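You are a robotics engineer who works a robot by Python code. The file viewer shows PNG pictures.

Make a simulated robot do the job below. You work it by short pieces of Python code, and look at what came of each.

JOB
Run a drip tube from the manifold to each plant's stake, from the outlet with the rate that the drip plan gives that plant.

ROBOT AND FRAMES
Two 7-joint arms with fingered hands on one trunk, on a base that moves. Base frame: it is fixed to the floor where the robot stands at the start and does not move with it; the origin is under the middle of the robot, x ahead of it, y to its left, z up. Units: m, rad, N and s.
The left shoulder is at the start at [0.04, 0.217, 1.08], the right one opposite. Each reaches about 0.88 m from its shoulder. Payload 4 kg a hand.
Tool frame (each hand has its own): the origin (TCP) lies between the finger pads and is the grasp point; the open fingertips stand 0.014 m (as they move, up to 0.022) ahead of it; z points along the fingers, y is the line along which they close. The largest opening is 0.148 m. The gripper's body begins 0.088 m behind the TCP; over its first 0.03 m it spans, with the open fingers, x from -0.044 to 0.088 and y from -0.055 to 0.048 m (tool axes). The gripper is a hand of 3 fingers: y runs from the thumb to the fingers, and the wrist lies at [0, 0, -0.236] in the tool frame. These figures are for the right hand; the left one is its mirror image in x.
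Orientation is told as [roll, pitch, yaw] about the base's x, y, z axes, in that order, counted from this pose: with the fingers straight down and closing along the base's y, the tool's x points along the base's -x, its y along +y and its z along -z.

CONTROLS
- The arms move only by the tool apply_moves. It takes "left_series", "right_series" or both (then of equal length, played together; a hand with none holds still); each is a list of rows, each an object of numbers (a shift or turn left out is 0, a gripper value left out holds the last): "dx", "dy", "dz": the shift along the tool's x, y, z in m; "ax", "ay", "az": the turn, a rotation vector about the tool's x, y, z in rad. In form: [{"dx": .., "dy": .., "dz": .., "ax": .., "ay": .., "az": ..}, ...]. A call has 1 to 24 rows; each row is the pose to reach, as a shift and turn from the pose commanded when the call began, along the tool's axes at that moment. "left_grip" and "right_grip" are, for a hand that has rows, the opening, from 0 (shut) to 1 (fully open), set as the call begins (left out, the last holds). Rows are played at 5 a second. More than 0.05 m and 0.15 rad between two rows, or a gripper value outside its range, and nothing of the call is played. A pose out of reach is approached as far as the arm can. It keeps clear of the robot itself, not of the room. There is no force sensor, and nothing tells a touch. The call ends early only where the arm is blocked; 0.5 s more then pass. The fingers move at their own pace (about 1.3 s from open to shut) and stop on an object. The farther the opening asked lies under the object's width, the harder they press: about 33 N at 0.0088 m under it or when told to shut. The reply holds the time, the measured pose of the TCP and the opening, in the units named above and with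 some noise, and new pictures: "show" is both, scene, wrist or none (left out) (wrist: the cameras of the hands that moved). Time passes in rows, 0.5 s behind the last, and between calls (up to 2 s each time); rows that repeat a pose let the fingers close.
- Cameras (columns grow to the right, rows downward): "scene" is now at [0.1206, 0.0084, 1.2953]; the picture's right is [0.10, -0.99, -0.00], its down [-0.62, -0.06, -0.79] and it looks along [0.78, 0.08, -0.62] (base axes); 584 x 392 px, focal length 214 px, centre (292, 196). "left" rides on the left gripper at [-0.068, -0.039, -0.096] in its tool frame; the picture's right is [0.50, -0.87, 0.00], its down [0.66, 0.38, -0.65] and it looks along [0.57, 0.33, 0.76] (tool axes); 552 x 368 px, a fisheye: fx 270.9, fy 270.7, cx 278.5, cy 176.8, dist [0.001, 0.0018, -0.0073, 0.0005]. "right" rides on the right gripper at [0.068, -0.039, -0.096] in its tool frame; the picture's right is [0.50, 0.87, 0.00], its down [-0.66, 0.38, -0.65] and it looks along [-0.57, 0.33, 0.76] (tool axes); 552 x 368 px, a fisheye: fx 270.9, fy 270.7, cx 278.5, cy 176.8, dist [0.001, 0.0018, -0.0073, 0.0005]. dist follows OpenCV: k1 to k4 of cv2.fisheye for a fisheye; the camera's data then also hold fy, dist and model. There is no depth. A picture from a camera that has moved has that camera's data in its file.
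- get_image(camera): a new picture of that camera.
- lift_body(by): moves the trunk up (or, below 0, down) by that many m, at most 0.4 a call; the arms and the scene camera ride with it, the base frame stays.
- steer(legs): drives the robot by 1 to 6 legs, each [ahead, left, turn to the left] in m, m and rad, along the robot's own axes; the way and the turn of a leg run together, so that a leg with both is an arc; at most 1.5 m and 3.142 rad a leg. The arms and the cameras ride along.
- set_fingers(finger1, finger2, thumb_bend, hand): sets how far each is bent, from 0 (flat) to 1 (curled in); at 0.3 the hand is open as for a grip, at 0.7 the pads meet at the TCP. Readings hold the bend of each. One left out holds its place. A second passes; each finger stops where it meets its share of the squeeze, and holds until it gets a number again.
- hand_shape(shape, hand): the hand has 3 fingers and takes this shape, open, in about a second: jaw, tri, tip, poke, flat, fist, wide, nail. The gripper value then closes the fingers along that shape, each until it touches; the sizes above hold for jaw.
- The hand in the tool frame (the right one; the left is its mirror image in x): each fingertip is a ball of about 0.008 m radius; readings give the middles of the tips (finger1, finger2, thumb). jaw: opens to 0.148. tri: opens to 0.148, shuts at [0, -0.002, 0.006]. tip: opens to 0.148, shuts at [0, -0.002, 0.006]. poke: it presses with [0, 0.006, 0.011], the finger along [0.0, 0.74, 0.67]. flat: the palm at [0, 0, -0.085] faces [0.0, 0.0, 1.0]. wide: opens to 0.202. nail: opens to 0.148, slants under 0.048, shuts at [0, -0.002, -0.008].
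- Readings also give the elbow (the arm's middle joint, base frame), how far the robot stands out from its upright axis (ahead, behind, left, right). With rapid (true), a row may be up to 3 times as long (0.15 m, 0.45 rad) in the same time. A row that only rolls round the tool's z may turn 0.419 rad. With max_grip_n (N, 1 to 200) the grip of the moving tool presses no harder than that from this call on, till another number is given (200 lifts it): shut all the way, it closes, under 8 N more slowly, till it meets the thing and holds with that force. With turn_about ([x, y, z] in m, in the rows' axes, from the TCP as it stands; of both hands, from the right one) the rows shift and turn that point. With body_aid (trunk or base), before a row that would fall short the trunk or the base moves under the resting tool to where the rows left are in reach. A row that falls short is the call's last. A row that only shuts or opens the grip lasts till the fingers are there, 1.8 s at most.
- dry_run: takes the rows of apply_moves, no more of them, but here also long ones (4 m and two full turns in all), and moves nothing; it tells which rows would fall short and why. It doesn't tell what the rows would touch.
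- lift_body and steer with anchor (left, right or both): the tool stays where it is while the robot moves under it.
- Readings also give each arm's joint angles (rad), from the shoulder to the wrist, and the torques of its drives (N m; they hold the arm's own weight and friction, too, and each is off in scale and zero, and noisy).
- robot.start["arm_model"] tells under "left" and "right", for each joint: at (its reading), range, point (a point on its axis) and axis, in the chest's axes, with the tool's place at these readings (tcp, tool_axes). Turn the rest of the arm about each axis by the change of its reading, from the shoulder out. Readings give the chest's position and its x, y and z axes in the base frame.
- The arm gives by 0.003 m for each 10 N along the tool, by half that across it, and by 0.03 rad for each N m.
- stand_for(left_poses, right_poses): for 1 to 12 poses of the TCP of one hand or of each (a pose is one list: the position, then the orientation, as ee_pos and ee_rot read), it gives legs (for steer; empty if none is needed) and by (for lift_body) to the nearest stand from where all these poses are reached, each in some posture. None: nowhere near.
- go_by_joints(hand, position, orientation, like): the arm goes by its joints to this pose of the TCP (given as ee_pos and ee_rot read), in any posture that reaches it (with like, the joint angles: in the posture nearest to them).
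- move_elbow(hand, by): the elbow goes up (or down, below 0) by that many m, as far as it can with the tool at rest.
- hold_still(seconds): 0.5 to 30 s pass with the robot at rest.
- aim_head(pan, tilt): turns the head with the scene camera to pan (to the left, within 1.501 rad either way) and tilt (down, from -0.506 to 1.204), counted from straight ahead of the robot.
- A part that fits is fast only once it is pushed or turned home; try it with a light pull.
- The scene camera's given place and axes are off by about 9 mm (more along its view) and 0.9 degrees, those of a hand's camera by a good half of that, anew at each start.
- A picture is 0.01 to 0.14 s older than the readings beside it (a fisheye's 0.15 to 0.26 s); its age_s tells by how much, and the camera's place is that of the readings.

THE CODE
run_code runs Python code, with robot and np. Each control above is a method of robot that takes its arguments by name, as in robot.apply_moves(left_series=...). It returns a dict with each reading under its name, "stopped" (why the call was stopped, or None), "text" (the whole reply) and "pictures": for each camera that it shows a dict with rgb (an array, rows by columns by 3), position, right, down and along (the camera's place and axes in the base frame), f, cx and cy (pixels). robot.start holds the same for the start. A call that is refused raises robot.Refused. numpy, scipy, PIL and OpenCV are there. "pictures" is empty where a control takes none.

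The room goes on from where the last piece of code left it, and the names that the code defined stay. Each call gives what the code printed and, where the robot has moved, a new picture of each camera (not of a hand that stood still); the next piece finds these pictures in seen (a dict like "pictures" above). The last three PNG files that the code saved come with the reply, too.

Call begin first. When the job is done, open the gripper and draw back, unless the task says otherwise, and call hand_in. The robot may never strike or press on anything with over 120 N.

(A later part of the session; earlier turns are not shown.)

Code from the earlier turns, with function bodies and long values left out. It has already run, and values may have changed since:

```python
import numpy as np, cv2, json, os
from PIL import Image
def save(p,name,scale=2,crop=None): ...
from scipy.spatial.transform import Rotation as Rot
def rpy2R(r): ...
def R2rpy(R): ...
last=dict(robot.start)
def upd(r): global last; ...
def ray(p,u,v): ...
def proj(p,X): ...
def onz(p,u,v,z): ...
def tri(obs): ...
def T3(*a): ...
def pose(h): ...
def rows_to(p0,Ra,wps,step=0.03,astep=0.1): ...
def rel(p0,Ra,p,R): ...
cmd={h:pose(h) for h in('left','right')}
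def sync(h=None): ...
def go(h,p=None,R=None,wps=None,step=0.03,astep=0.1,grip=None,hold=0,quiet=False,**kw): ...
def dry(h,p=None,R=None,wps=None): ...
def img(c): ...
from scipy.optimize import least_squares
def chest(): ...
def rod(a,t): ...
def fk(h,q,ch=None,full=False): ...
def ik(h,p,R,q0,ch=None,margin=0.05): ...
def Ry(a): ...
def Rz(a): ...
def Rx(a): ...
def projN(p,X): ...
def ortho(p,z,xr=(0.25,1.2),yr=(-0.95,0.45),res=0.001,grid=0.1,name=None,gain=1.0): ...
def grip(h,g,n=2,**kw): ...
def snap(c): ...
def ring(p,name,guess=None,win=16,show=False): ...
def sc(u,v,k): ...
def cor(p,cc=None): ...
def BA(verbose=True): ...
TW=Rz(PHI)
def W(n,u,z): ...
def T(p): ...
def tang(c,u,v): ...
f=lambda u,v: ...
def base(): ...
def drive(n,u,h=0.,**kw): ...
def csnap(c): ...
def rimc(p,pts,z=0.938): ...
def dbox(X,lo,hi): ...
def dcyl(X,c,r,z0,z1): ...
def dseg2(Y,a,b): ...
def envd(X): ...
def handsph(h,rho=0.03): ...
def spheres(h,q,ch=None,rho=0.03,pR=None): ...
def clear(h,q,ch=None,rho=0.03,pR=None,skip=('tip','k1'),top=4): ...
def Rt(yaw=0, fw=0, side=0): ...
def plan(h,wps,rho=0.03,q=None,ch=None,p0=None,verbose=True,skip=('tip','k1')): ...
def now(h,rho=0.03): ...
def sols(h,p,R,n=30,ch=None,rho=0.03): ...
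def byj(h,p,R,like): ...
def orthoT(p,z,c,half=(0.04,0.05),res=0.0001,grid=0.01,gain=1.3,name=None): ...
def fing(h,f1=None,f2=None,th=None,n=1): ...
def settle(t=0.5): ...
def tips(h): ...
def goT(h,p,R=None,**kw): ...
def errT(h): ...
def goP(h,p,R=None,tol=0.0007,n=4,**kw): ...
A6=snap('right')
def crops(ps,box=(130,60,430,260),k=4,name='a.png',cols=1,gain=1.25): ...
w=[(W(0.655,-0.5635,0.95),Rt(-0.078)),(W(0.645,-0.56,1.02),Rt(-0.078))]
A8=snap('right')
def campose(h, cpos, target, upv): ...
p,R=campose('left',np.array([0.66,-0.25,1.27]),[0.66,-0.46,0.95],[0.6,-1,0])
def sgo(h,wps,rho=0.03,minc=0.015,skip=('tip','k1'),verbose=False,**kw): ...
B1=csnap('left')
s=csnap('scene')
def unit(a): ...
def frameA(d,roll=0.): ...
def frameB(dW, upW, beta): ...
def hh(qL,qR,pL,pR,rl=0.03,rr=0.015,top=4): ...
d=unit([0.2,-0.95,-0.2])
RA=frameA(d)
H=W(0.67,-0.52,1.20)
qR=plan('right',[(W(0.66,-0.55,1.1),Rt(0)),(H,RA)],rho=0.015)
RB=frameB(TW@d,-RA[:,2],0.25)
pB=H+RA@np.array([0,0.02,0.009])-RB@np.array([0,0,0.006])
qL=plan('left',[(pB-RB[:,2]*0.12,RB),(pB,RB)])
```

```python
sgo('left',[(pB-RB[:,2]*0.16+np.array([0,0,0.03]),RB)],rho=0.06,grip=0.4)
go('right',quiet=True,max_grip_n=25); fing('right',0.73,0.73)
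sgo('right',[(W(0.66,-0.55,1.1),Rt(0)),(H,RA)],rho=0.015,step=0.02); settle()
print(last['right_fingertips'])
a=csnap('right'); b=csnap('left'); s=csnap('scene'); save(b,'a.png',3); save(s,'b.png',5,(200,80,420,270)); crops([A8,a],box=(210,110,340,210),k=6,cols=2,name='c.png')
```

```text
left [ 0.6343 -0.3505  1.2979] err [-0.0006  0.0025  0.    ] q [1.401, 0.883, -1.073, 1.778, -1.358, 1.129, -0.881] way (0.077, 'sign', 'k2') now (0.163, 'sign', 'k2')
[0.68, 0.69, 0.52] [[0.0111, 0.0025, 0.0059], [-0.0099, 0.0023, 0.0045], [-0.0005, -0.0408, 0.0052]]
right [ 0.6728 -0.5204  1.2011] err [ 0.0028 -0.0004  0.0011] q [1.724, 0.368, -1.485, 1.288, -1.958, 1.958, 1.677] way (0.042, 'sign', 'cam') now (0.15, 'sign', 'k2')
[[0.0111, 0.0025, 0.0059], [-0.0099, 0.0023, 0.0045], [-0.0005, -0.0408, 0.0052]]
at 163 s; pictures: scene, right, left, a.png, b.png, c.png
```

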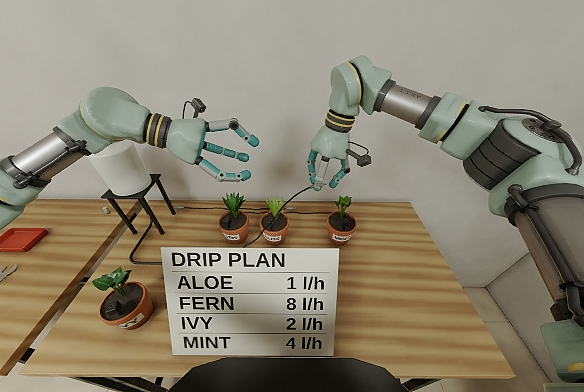

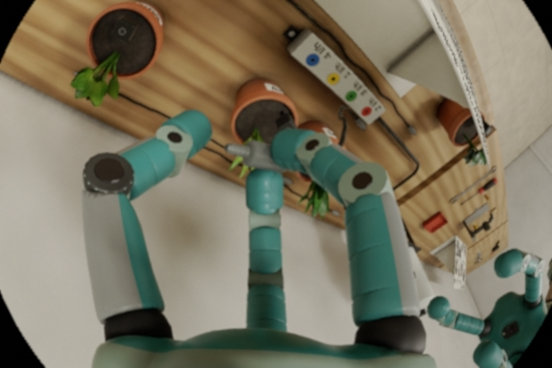

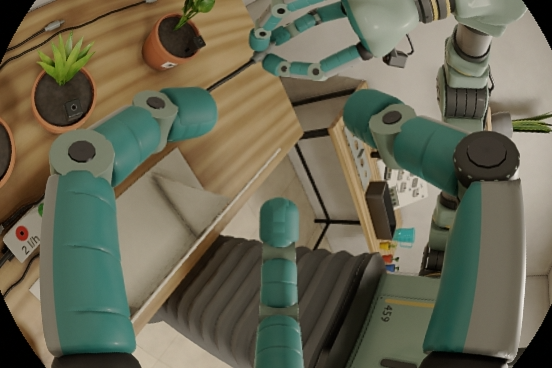

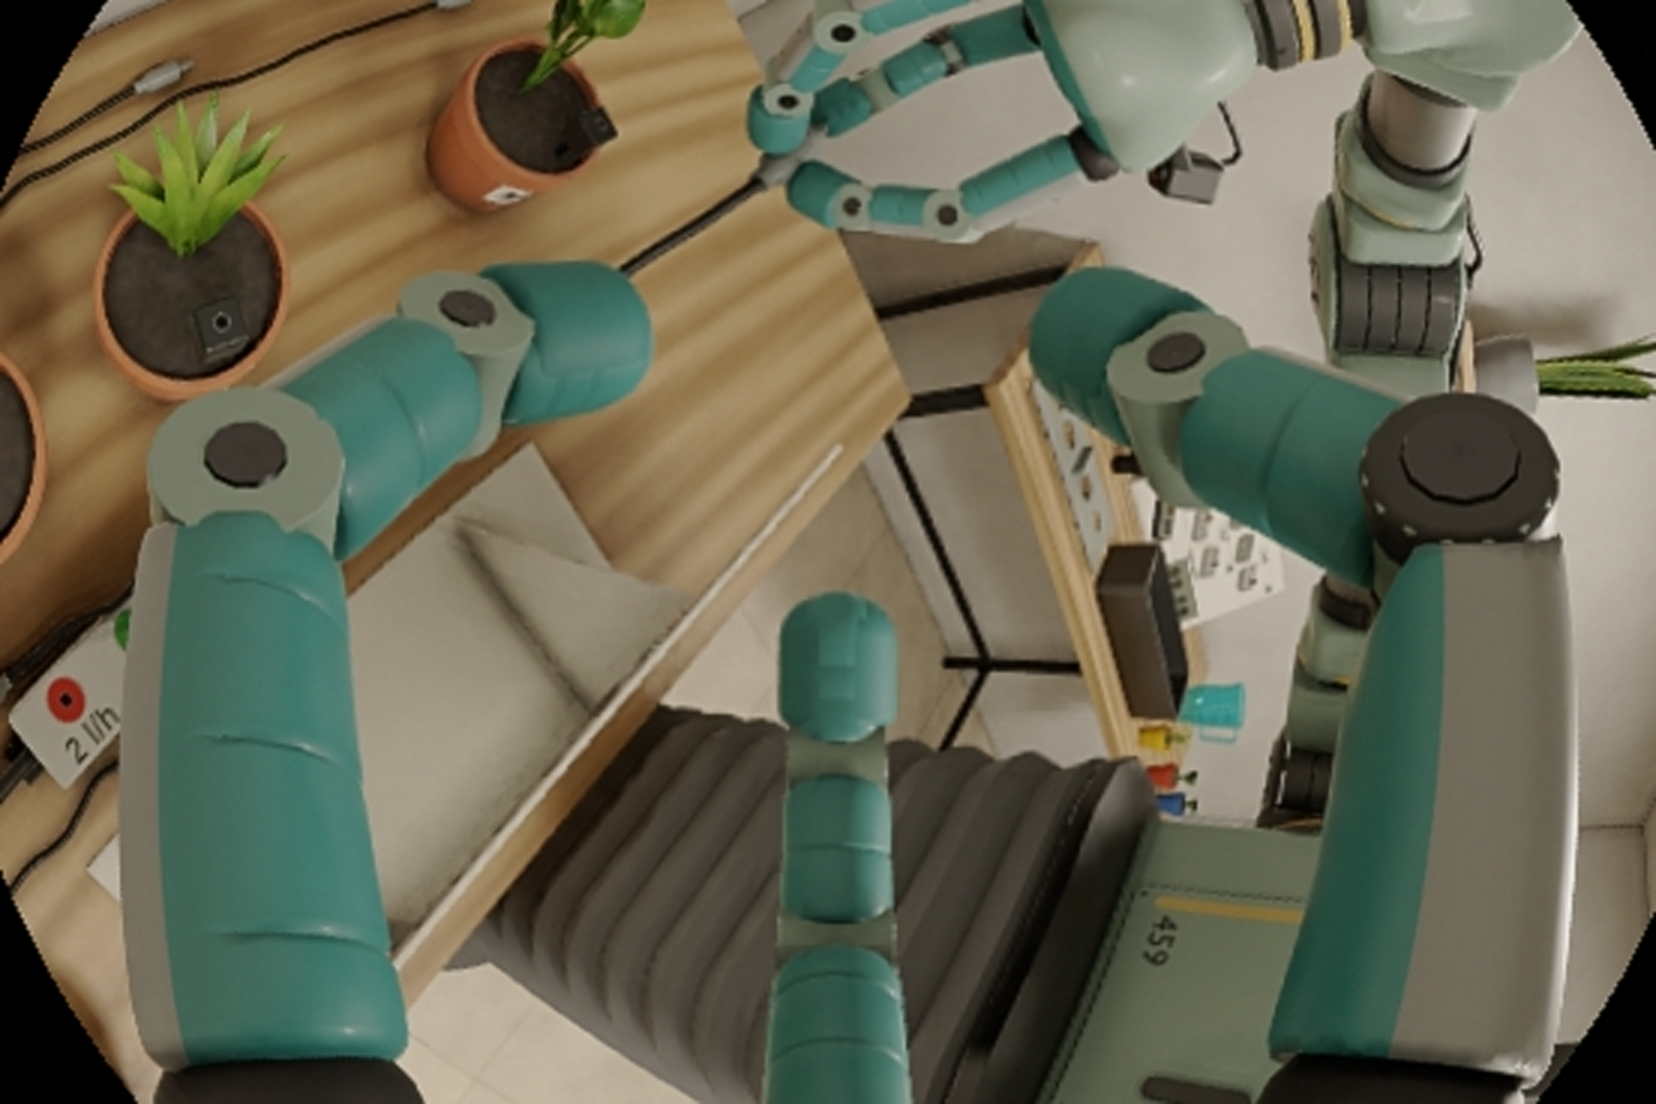

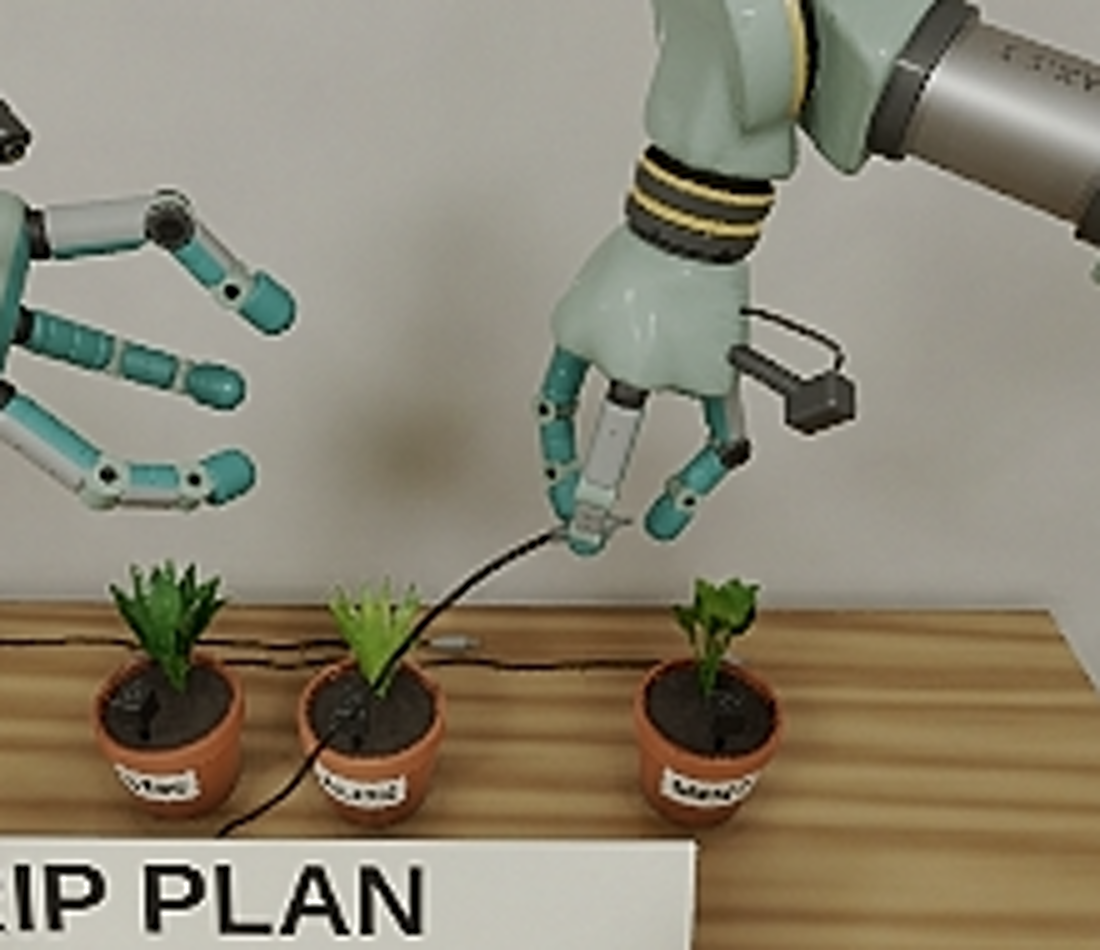

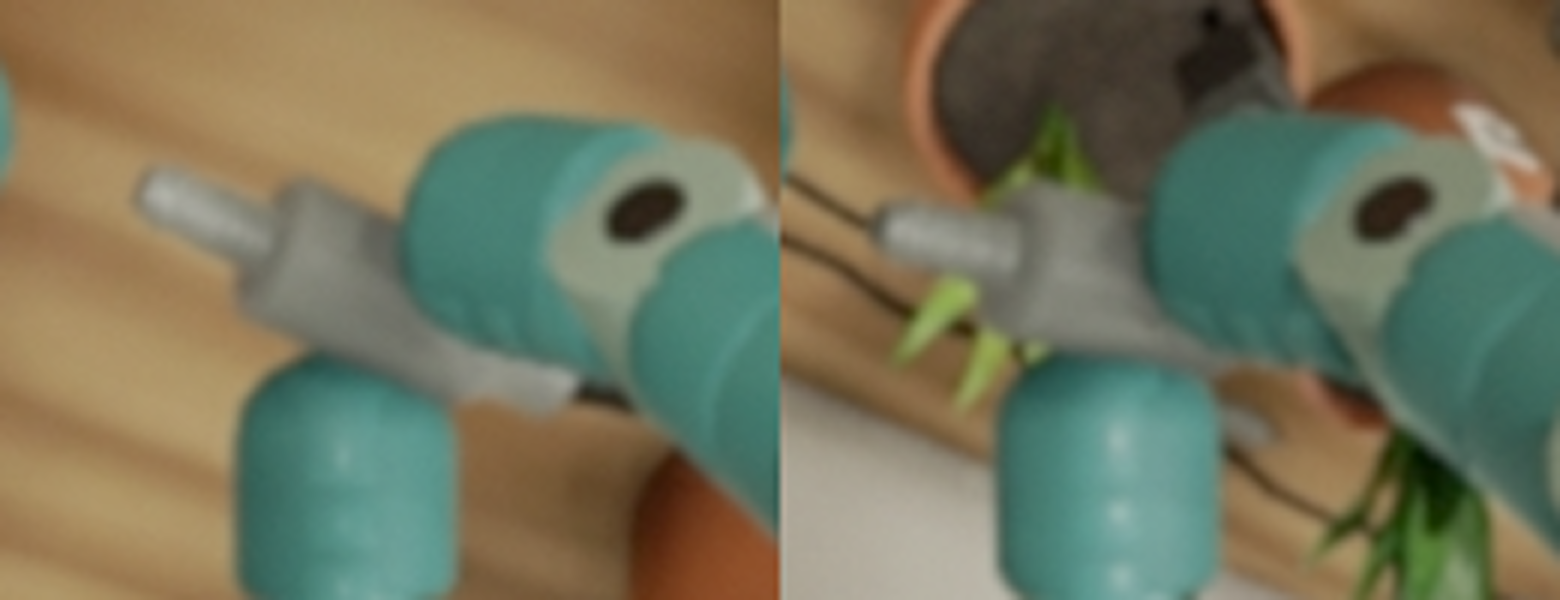

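```python
PROF=[(0,0.0022),(0.003,0.0028),(0.012,0.0028),(0.012,0.007),(0.0355,0.007),(0.0355,0.0047),(0.045,0.0047)]
def zoom(p,c,half=(45,32),k=8,gain=1.25,plug=None,pts=(),ticks=True):
    cu,cv_=[int(round(x)) for x in c]; x0,y0=cu-half[0],cv_-half[1]
    M=np.array([[k,0,-(x0-.5)*k-.5],[0,k,-(y0-.5)*k-.5]],float)
    im=cv2.warpAffine(np.ascontiguousarray(p['rgb']),M,(2*half[0]*k,2*half[1]*k),flags=cv2.INTER_CUBIC)
    im=np.clip(255*(im/255.)**(1/gain),0,255).astype(np.uint8)
    f=lambda X:(proj(p,X)@M[:,:2].T+M[:,2])
    if plug is not None:
        tip,dd=plug; dd=unit(dd); e1=unit(np.cross(dd,tip-p['position'])); e2=np.cross(dd,e1)
        for sg in(1,-1): cv2.polylines(im,[np.array([f(tip-dd*s+sg*r*e1) for s,r in PROF]).round().astype(np.int32)],False,(255,0,255),1,cv2.LINE_AA)
        for s,r in(PROF[0],PROF[3],PROF[4],PROF[6]): cv2.polylines(im,[np.array([f(tip-dd*s+r*(np.cos(t)*e1+np.sin(t)*e2)) for t in np.linspace(0,6.283,24)]).round().astype(np.int32)],True,(255,0,255),1,cv2.LINE_AA)
    for X in pts: cv2.drawMarker(im,tuple(f(X).round().astype(int).tolist()),(255,255,0),cv2.MARKER_CROSS,14,1)
    if ticks:
        for u in range((x0//10+1)*10,x0+2*half[0],10):
            j=int(k*u+M[0,2]); cv2.line(im,(j,0),(j,8),(255,255,0),1); cv2.putText(im,str(u),(j-12,22),0,0.4,(255,255,0),1)
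        for v in range((y0//10+1)*10,y0+2*half[1],10):
            j=int(k*v+M[1,2]); cv2.line(im,(0,j),(8,j),(255,255,0),1); cv2.putText(im,str(v),(10,j+4),0,0.4,(255,255,0),1)
    return im
def sheet(L,cols=2,name='a.png'):
    L=list(L)
    while len(L)%cols: L.append(L[0]*0)
    Image.fromarray(np.vstack([np.hstack(L[i:i+cols]) for i in range(0,len(L),cols)])).save(name)
def fitplug(ob,tip0,d0,prior=0.3):
    # ob: (pic,s,u,v): the axis point s behind the barb's tip is seen at u,v; s None: anywhere on the axis line
    def f(x):
        tip=x[:3]; dd=unit(x[3:]); r=[]
        for p,s,u,v in ob:
            if s is None:
                A,B=proj(p,tip),proj(p,tip-0.045*dd); t=unit(B-A); r+=[t[0]*(v-A[1])-t[1]*(u-A[0])]
            else: r+=list(proj(p,tip-dd*s)-[u,v])
        return np.r_[r,prior*(tip-tip0)/0.003,prior*(x[3:]-unit(d0))/0.3,10*(np.linalg.norm(x[3:])-1)]
    s=least_squares(f,np.r_[tip0,unit(d0)],x_scale=[.001]*3+[.05]*3); print('res',s.fun[:-7].round(1))
    return s.x[:3],unit(s.x[3:])
def intool(h,pl): p,R=pose(h); return R.T@(pl[0]-p),R.T@pl[1]
def toworld(h,pl): p,R=pose(h); return p+R@pl[0],R@pl[1]
pl=fitplug([(a,0,227.1,147.6),(a,0.012,247.1,151.6),(b,0.045,254.7,59),(b,0,273,43)],*toworld('right',(np.array([0,-0.02,0]),np.array([0,-0.9,-0.4]))))
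print(intool('right',pl),T(pl[1]))
sheet([zoom(a,(262,155)),zoom(b,(262,52)),zoom(a,(262,155),plug=pl,pts=tips('right')@TW.T),zoom(b,(262,52),plug=pl,pts=tips('right')@TW.T)])
```

```text
res [-0.6 -1.3  1.   1.  -0.4  0.4  0.4 -1.7]
(array([-0.0012, -0.0227,  0.002 ]), array([-0.001 , -0.9712, -0.2384])) [ 0.2045 -0.9783  0.0347]
at 163 s; pictures: a.png
```

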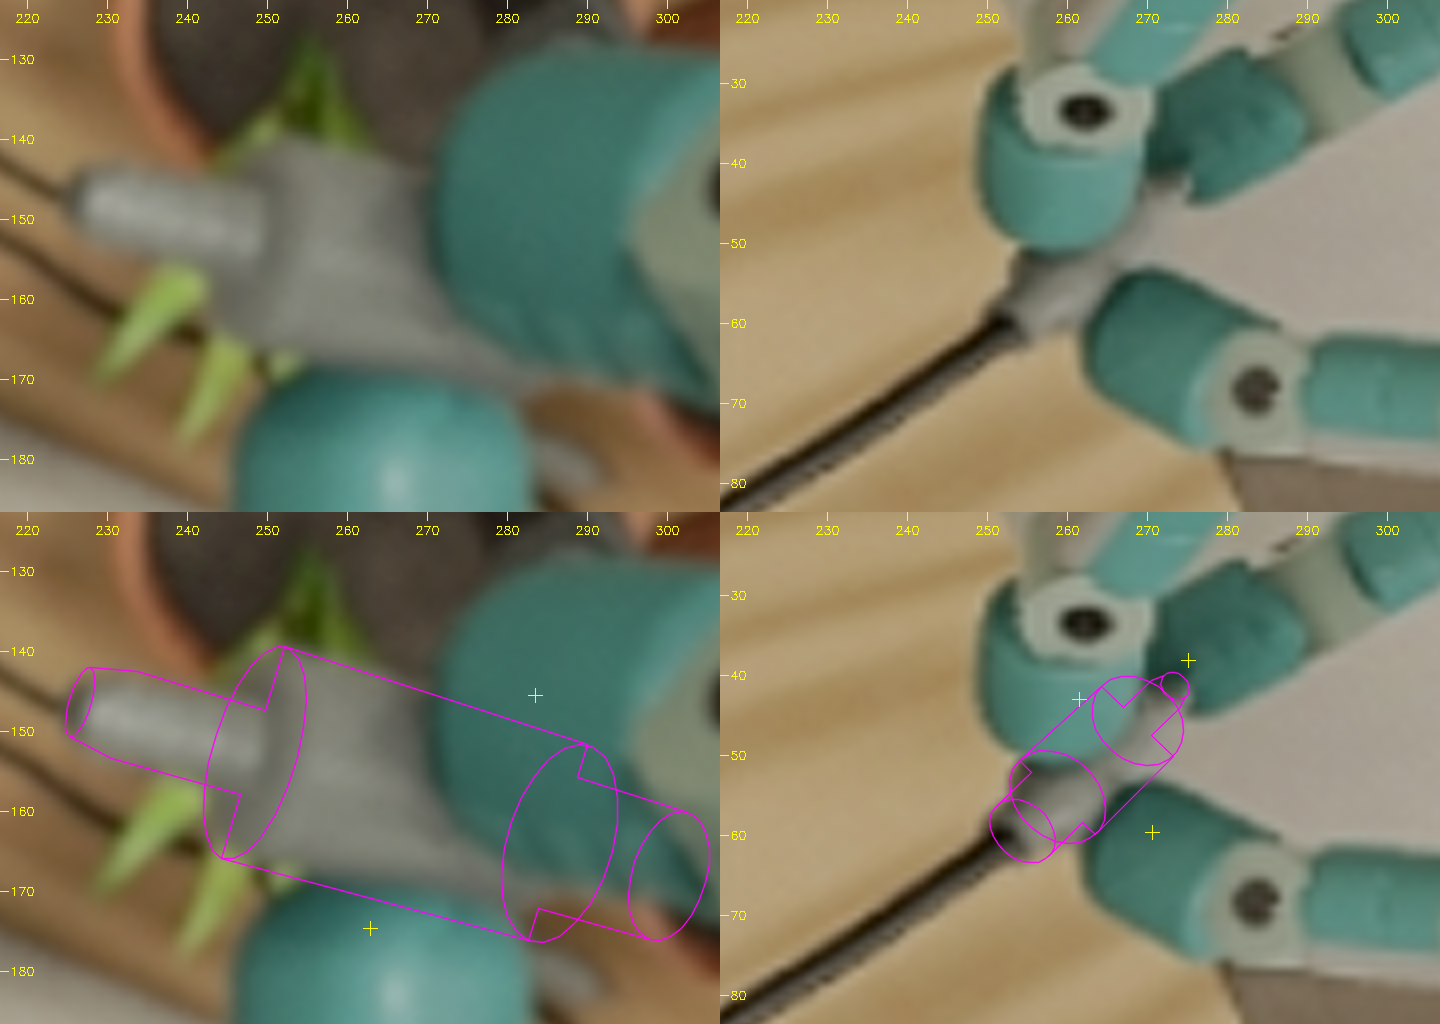

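```python
def about(h,pt,Rn,shift=np.zeros(3)):
    p,R=cmd[h]; return (p+R@np.array(pt)-Rn@np.array(pt)+shift,Rn)
RA2=frameA([0.2,-0.95,-0.65]); 
sgo('right',[about('right',[0,0.004,0.007],RA2,np.array([0,0,0.02]))],rho=0.015,astep=0.07); settle()
print(last['right_fingertips'])
a2=csnap('right'); b2=csnap('left'); s=csnap('scene')
settle(3); a3=csnap('right')
c=proj(b2,pose('right')[0])
sheet([zoom(a,(262,155)),zoom(a2,(262,155)),zoom(a3,(262,155)),zoom(b2,c)]); save(s,'b.png',5,(200,80,420,270))
```

```text
right [ 0.6712 -0.5203  1.2175] err [ 0.0008  0.0015 -0.    ] q [1.574, 0.489, -1.267, 1.267, -1.756, 1.848, 1.606] way (0.153, 'sign', 'k2') now (0.166, 'sign', 'k2')
[[0.0111, 0.0025, 0.0059], [-0.0099, 0.0023, 0.0045], [-0.0005, -0.0408, 0.0052]]
at 169 s; pictures: scene, right, a.png, b.png
```

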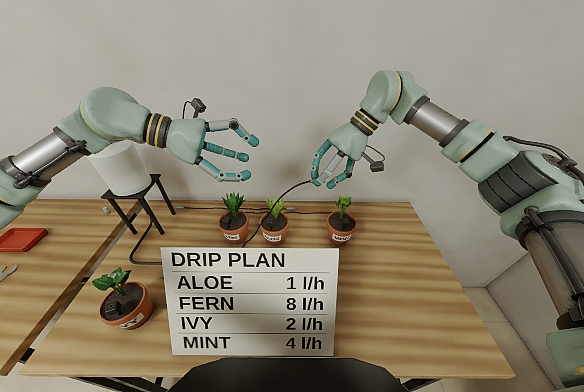

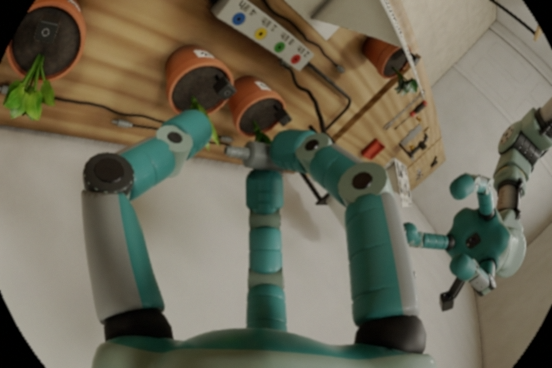

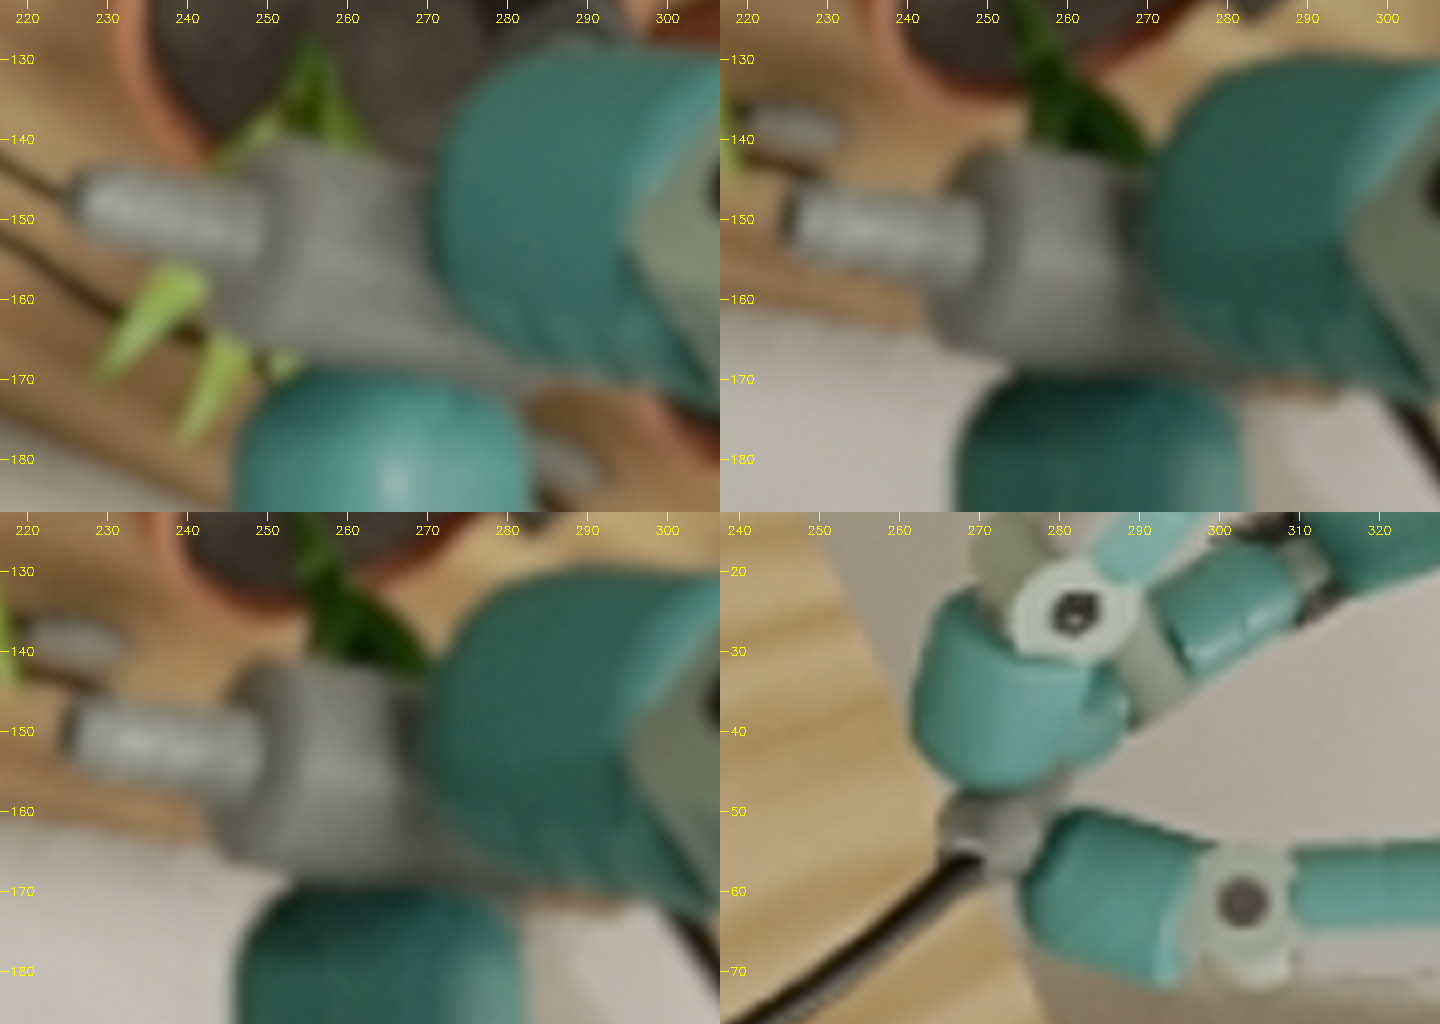

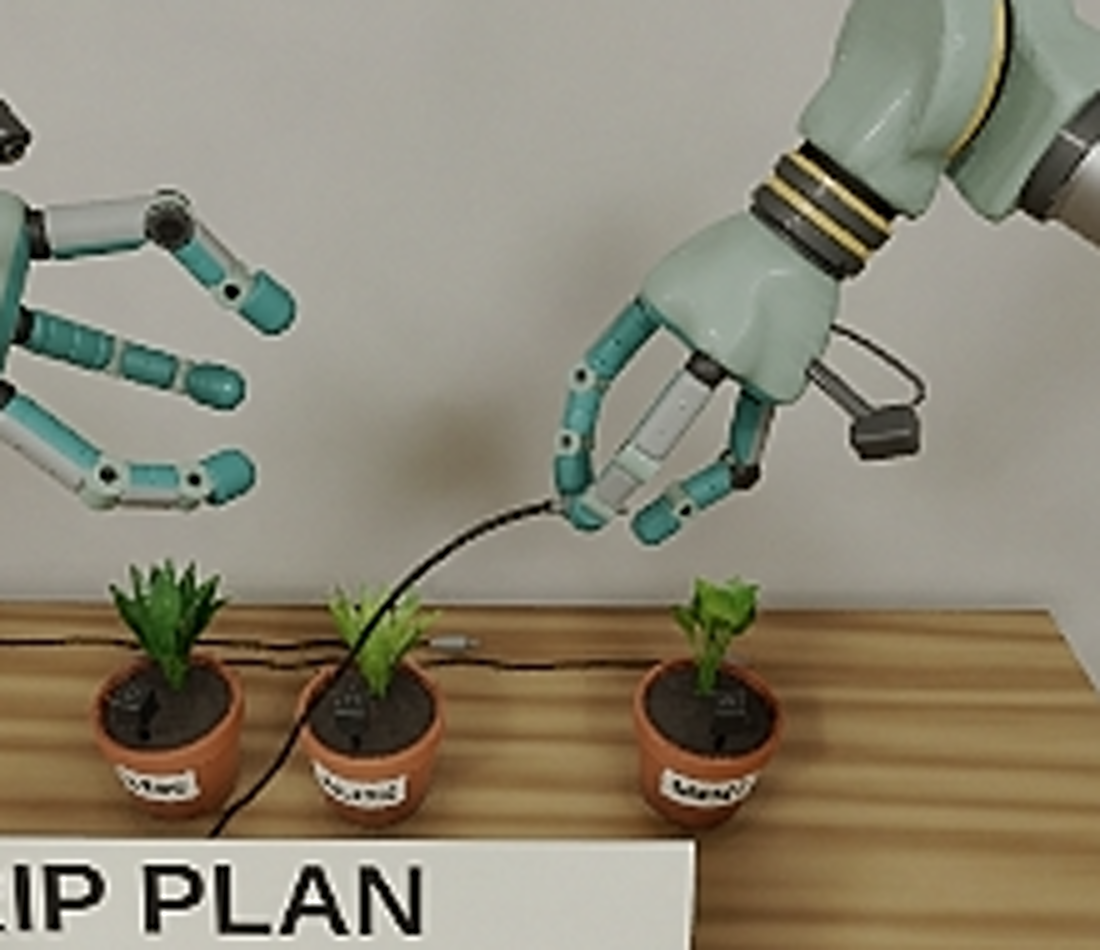

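```python
pl=fitplug([(a3,0,225.3,150.3),(a3,0.012,246.5,152.7),(b2,0.045,269,54.5),(b2,0.0355,272,52.5)],*toworld('right',(np.array([0,-0.02,0]),np.array([0,-0.9,-0.4]))))
print(intool('right',pl),T(pl[1]))
def Bpose(pl,s,beta,upW,back=0.):
    R=frameB(pl[1],upW,beta); return pl[0]-pl[1]*(0.012+s)-R[:,2]*(0.004+back),R
up=np.cross(pose('right')[1][:,0],pl[1]); up*=np.sign(up[2])
pB,RB=Bpose(pl,0.028,0.2,up); print(T(pB),T(RB[:,2]))
sgo('left',[(pB-RB[:,2]*0.10+up*0.02,RB),(pB-RB[:,2]*0.03,RB)],rho=0.03,grip=0.25,step=0.02); settle()
print(last['left_fingertips'],errT('left'))
a4=csnap('right'); b4=csnap('left'); s=csnap('scene')
sheet([zoom(a4,(300,150),(90,64),4,plug=pl),zoom(b4,proj(b4,pl[0]-0.03*pl[1]),(90,64),4,plug=pl)]); save(s,'b.png',8,(250,120,380,230))
```

```text
res [ 0.1 -0.3 -0.1  0.3 -0.1  0.8  0.1 -0.7]
(array([ 0.0007, -0.0253, -0.0028]), array([ 0.0368, -0.8889, -0.4567])) [ 0.1705 -0.9789 -0.1129]
[ 0.6675 -0.4999  1.2113] [ 0.1616 -0.9375 -0.308 ]
left [ 0.6625 -0.4702  1.2217] err [-0.0001  0.0015  0.0012] q [1.229, 0.627, -1.133, 1.696, -1.391, 0.817, -0.867] way (0.075, 'sign', 'fore2') now (0.082, 'sign', 'fore2')
[[-0.0222, 0.0131, 0.0062], [0.0235, 0.0127, 0.0059], [-0.0001, -0.026, 0.0059]] [-0.0001  0.0018  0.0014]
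at 172 s; pictures: scene, left, a.png, b.png
```

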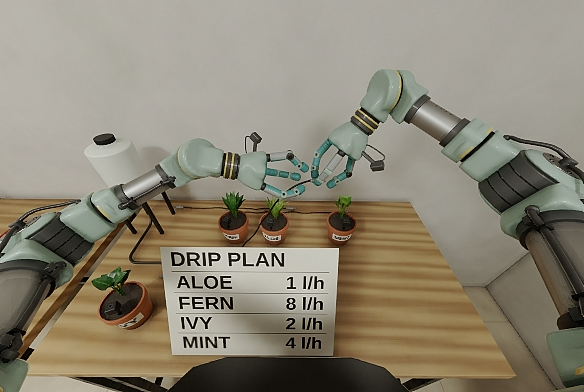

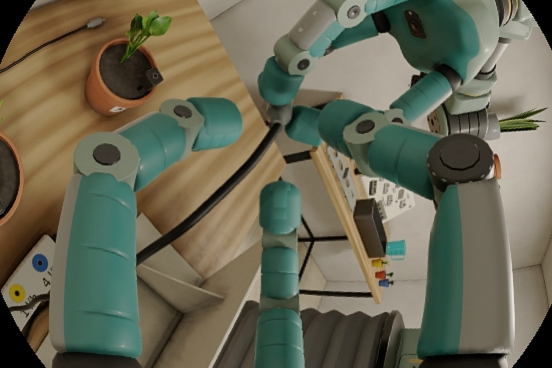

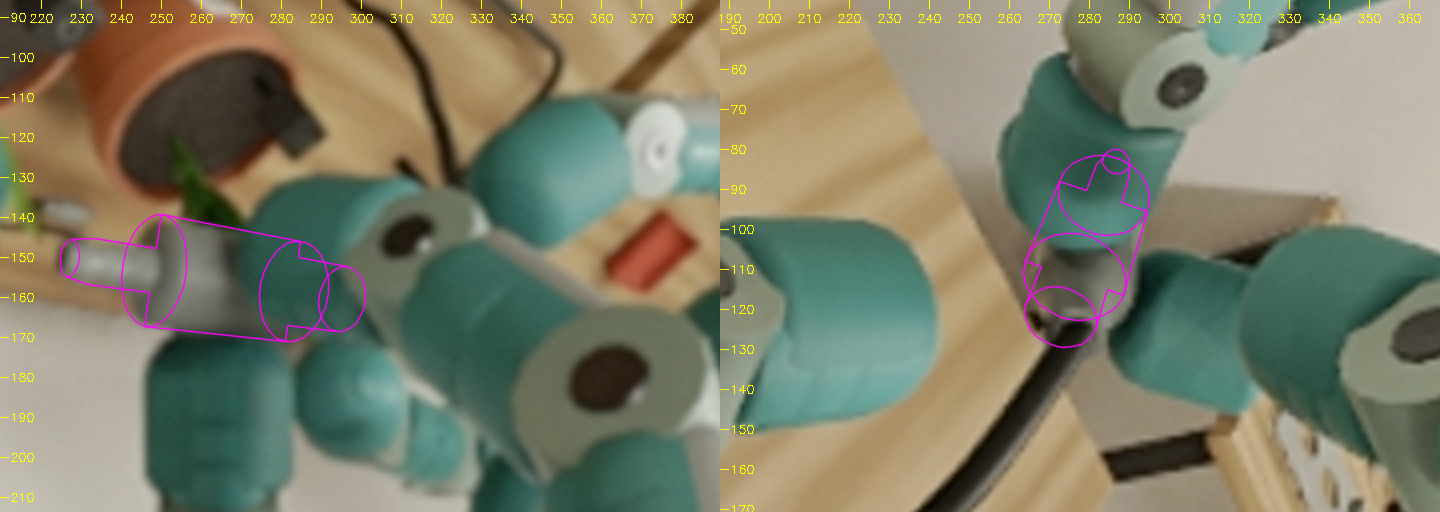

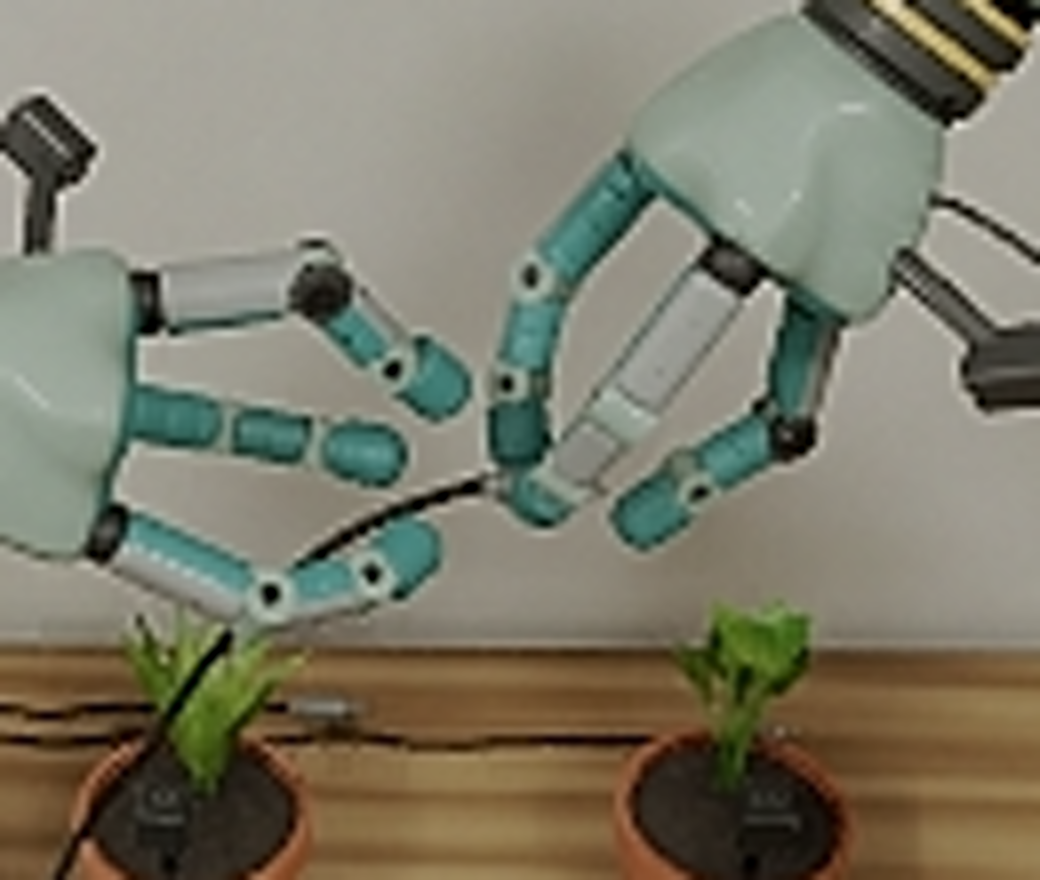

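```python
pl=fitplug([(a3,0,225.3,150.3),(a3,0.012,246.5,152.7),(b2,0.045,269,54.5),(b4,0.045,274.5,122.5),(b4,0.0355,279,113.5)],*pl)
pB,RB=Bpose(pl,0.030,0.05,up)
sgo('left',[(pB-RB[:,2]*0.015,RB)],step=0.01)
print(goP('left',T(pB),RB,step=0.005))
b5=csnap('left')
go('left',quiet=True,grip=0.14,hold=3,max_grip_n=8); print(last['left_fingertips'],last['left_gripper_width'])
b6=csnap('left')
go('left',quiet=True,grip=0.0,hold=8); settle(1); print(last['left_fingertips'],last['left_gripper_width'],last['right_fingertips'])
b7=csnap('left');a7=csnap('right')
sheet([zoom(b5,(280,150),(60,42),6,plug=pl),zoom(b6,(280,150),(60,42),6),zoom(b7,(280,150),(60,42),6),zoom(a7,(275,155),(60,42),6,plug=pl)])
```

```text
res [ 0.2 -0.1  0.2  0.   1.   1.4  0.  -0.  -0.7 -1. ]
left [ 0.6628 -0.4839  1.2137] err [-0.0007  0.0004  0.0007] q [1.058, 0.579, -1.016, 1.676, -1.285, 0.723, -1.035] way (0.026, 'sign', 'fore2') now (0.03, 'sign', 'fore2')
[ 0.0002 -0.0002 -0.0003]
[[-0.0155, 0.0084, 0.0055], [0.0154, 0.0089, 0.0047], [0.0003, -0.0179, 0.005]] 0.0223
[[-0.0088, 0.0064, 0.0046], [0.0086, 0.0057, 0.0052], [0.0001, -0.011, 0.0045]] 0.0091 [[0.0107, 0.0026, 0.0053], [-0.0099, 0.0023, 0.0045], [-0.0005, -0.0408, 0.0052]]
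at 182 s; pictures: scene, left, a.png
```

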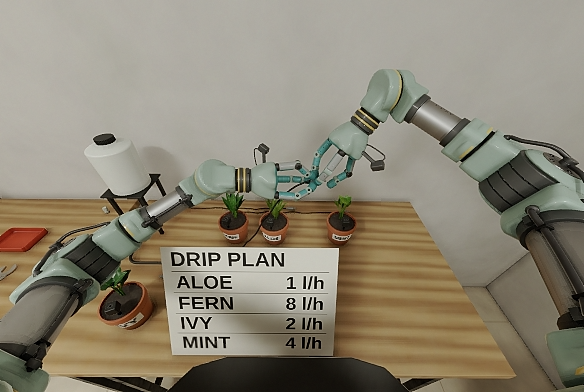

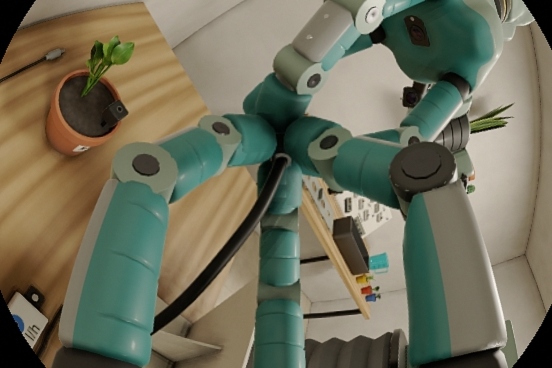

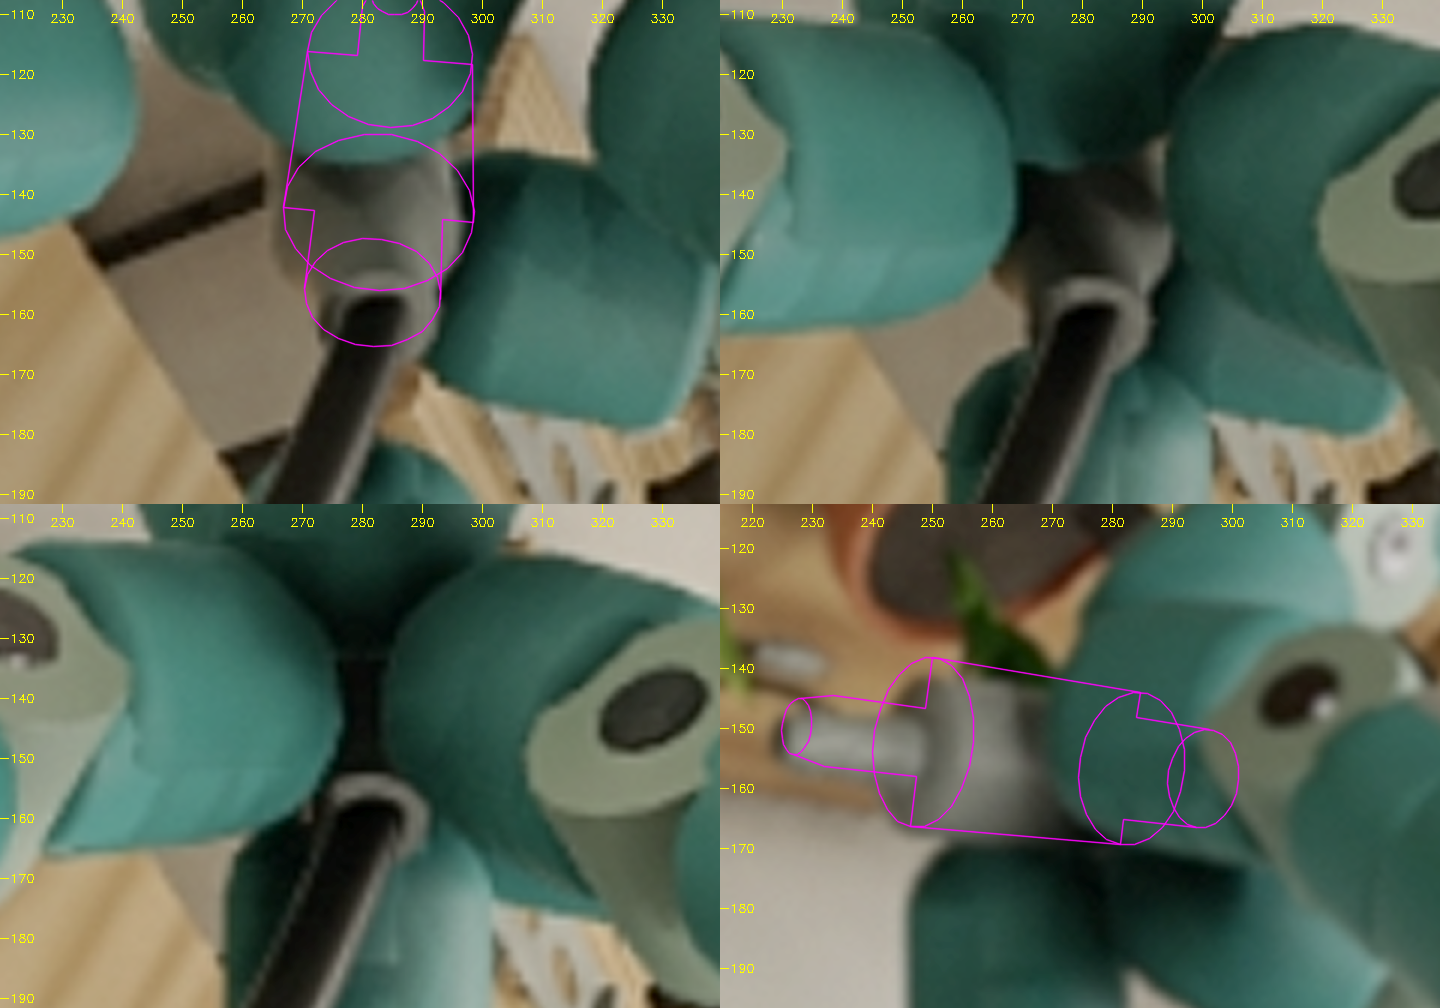

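```python
go('left',quiet=True,grip=0.0,hold=3,max_grip_n=25); print(last['left_fingertips'],last['left_gripper_width'])
a8=csnap('right')
fing('right',0.645,0.645); a9=csnap('right'); b9=csnap('left'); print(last['left_fingertips'],last['left_gripper_width'])
sheet([zoom(a8,(275,155),(60,42),6,plug=pl),zoom(a9,(275,155),(60,42),6,plug=pl),zoom(b9,(280,150),(60,42),6)])
```

```text
[[-0.0088, 0.0064, 0.0046], [0.0088, 0.0047, 0.0055], [0.0001, -0.011, 0.0045]] 0.009
[0.64, 0.64, 0.52] [[0.0168, 0.0093, 0.0071], [-0.0175, 0.0089, 0.0061], [-0.0005, -0.0408, 0.0052]]
[[-0.0096, 0.0053, 0.0051], [0.0088, 0.0047, 0.0055], [0.0001, -0.011, 0.0045]] 0.0089
at 184 s; pictures: scene, right, a.png
```

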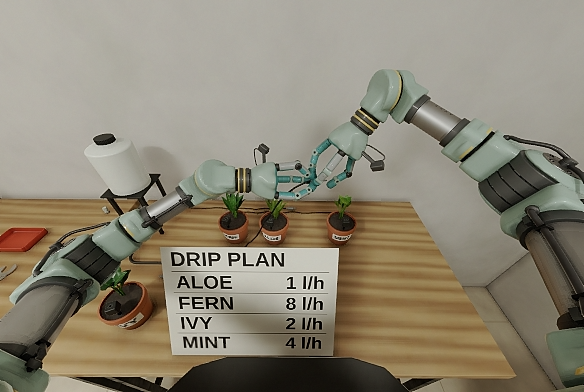

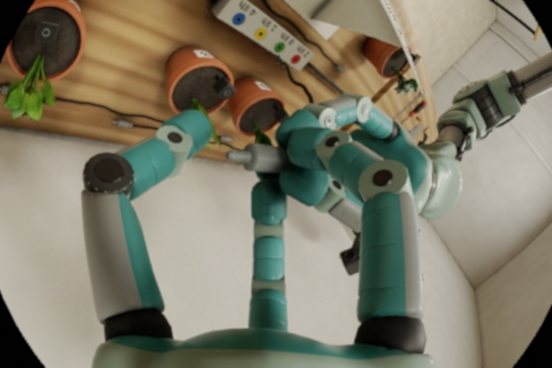

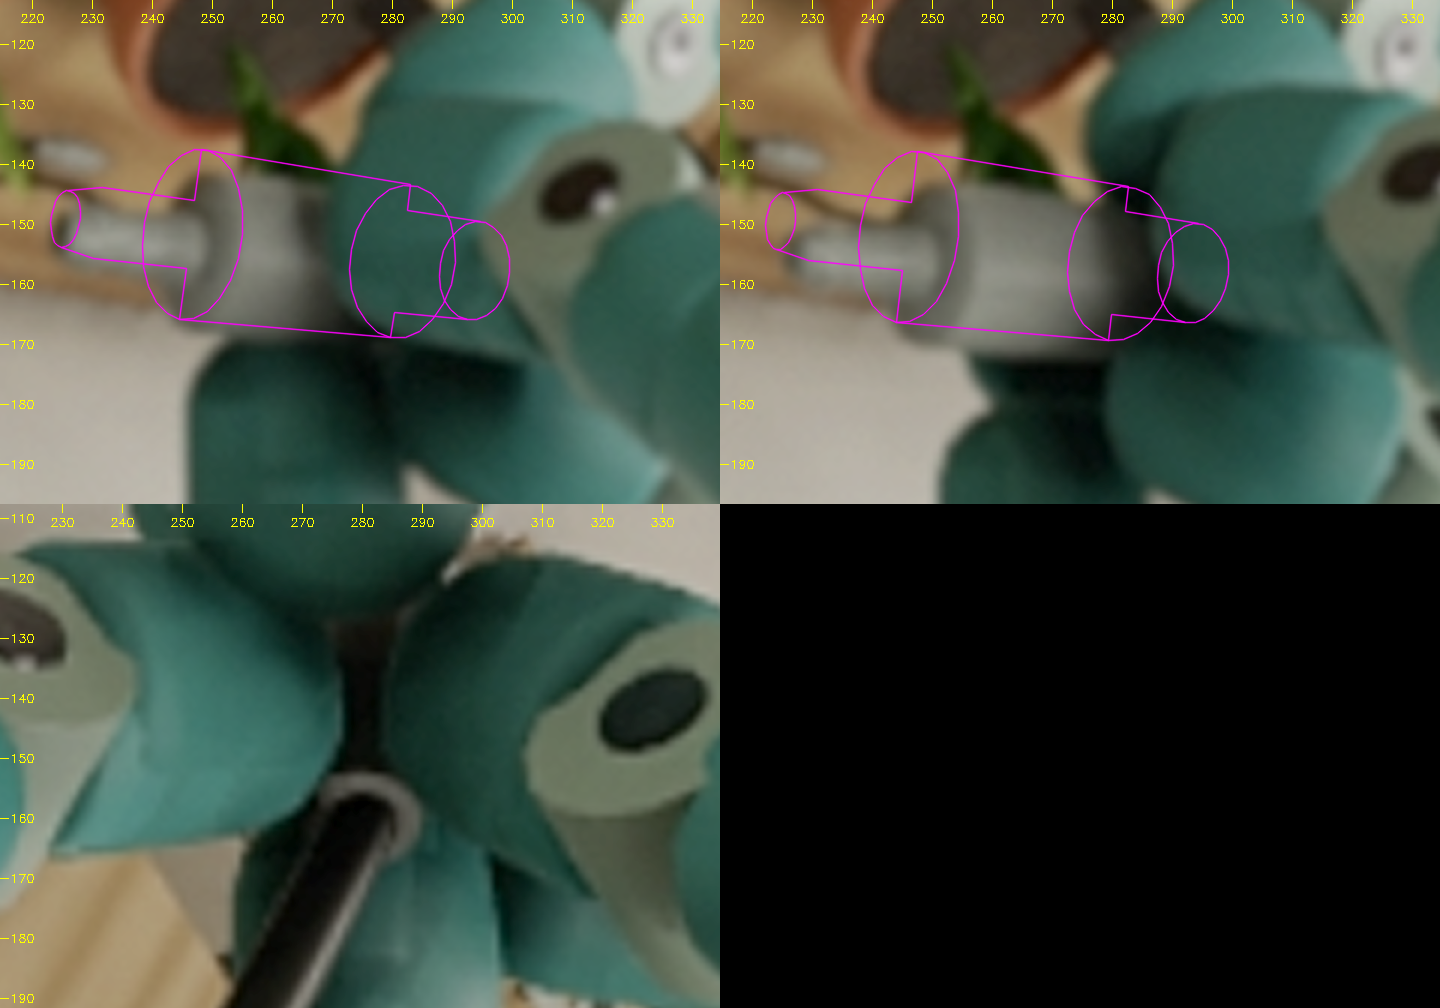

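```python
fing('right',0.5,0.5,0.4)
p,R=cmd['right']
sgo('right',[(p-R[:,2]*0.04-R[:,1]*0.005,R)],rho=0.05,step=0.015,grip=None); 
go('right',quiet=True,grip=0.8,hold=3,max_grip_n=15); settle()
v1=csnap('right')
sgo('left',[(cmd['left'][0]+np.array([0,0,0.03]),cmd['left'][1])],rho=0.012,step=0.015) if False else None
l1=csnap('left')
g=toworld('left',(np.array([0,0,0.046]),np.array([0,0,1.])))
sheet([zoom(v1,proj(v1,g[0]-0.015*g[1]),(60,42),6),zoom(v1,proj(v1,g[0]-0.015*g[1]),(60,42),6,plug=g),zoom(l1,(280,130),(60,42),6),zoom(l1,(280,130),(60,42),6,plug=g)])
```

```text
[0.5, 0.5, 0.42] [[0.0398, 0.0218, 0.0062], [-0.038, 0.0221, 0.0061], [-0.0002, -0.0623, 0.0063]]
right [ 0.6769 -0.5477  1.2474] err [ 0.001  -0.     -0.0006] q [1.646, 0.513, -1.288, 1.203, -1.738, 1.934, 1.515] way (0.176, 'sign', 'k2') now (0.191, 'sign', 'k2')
at 189 s; pictures: scene, right, a.png
```

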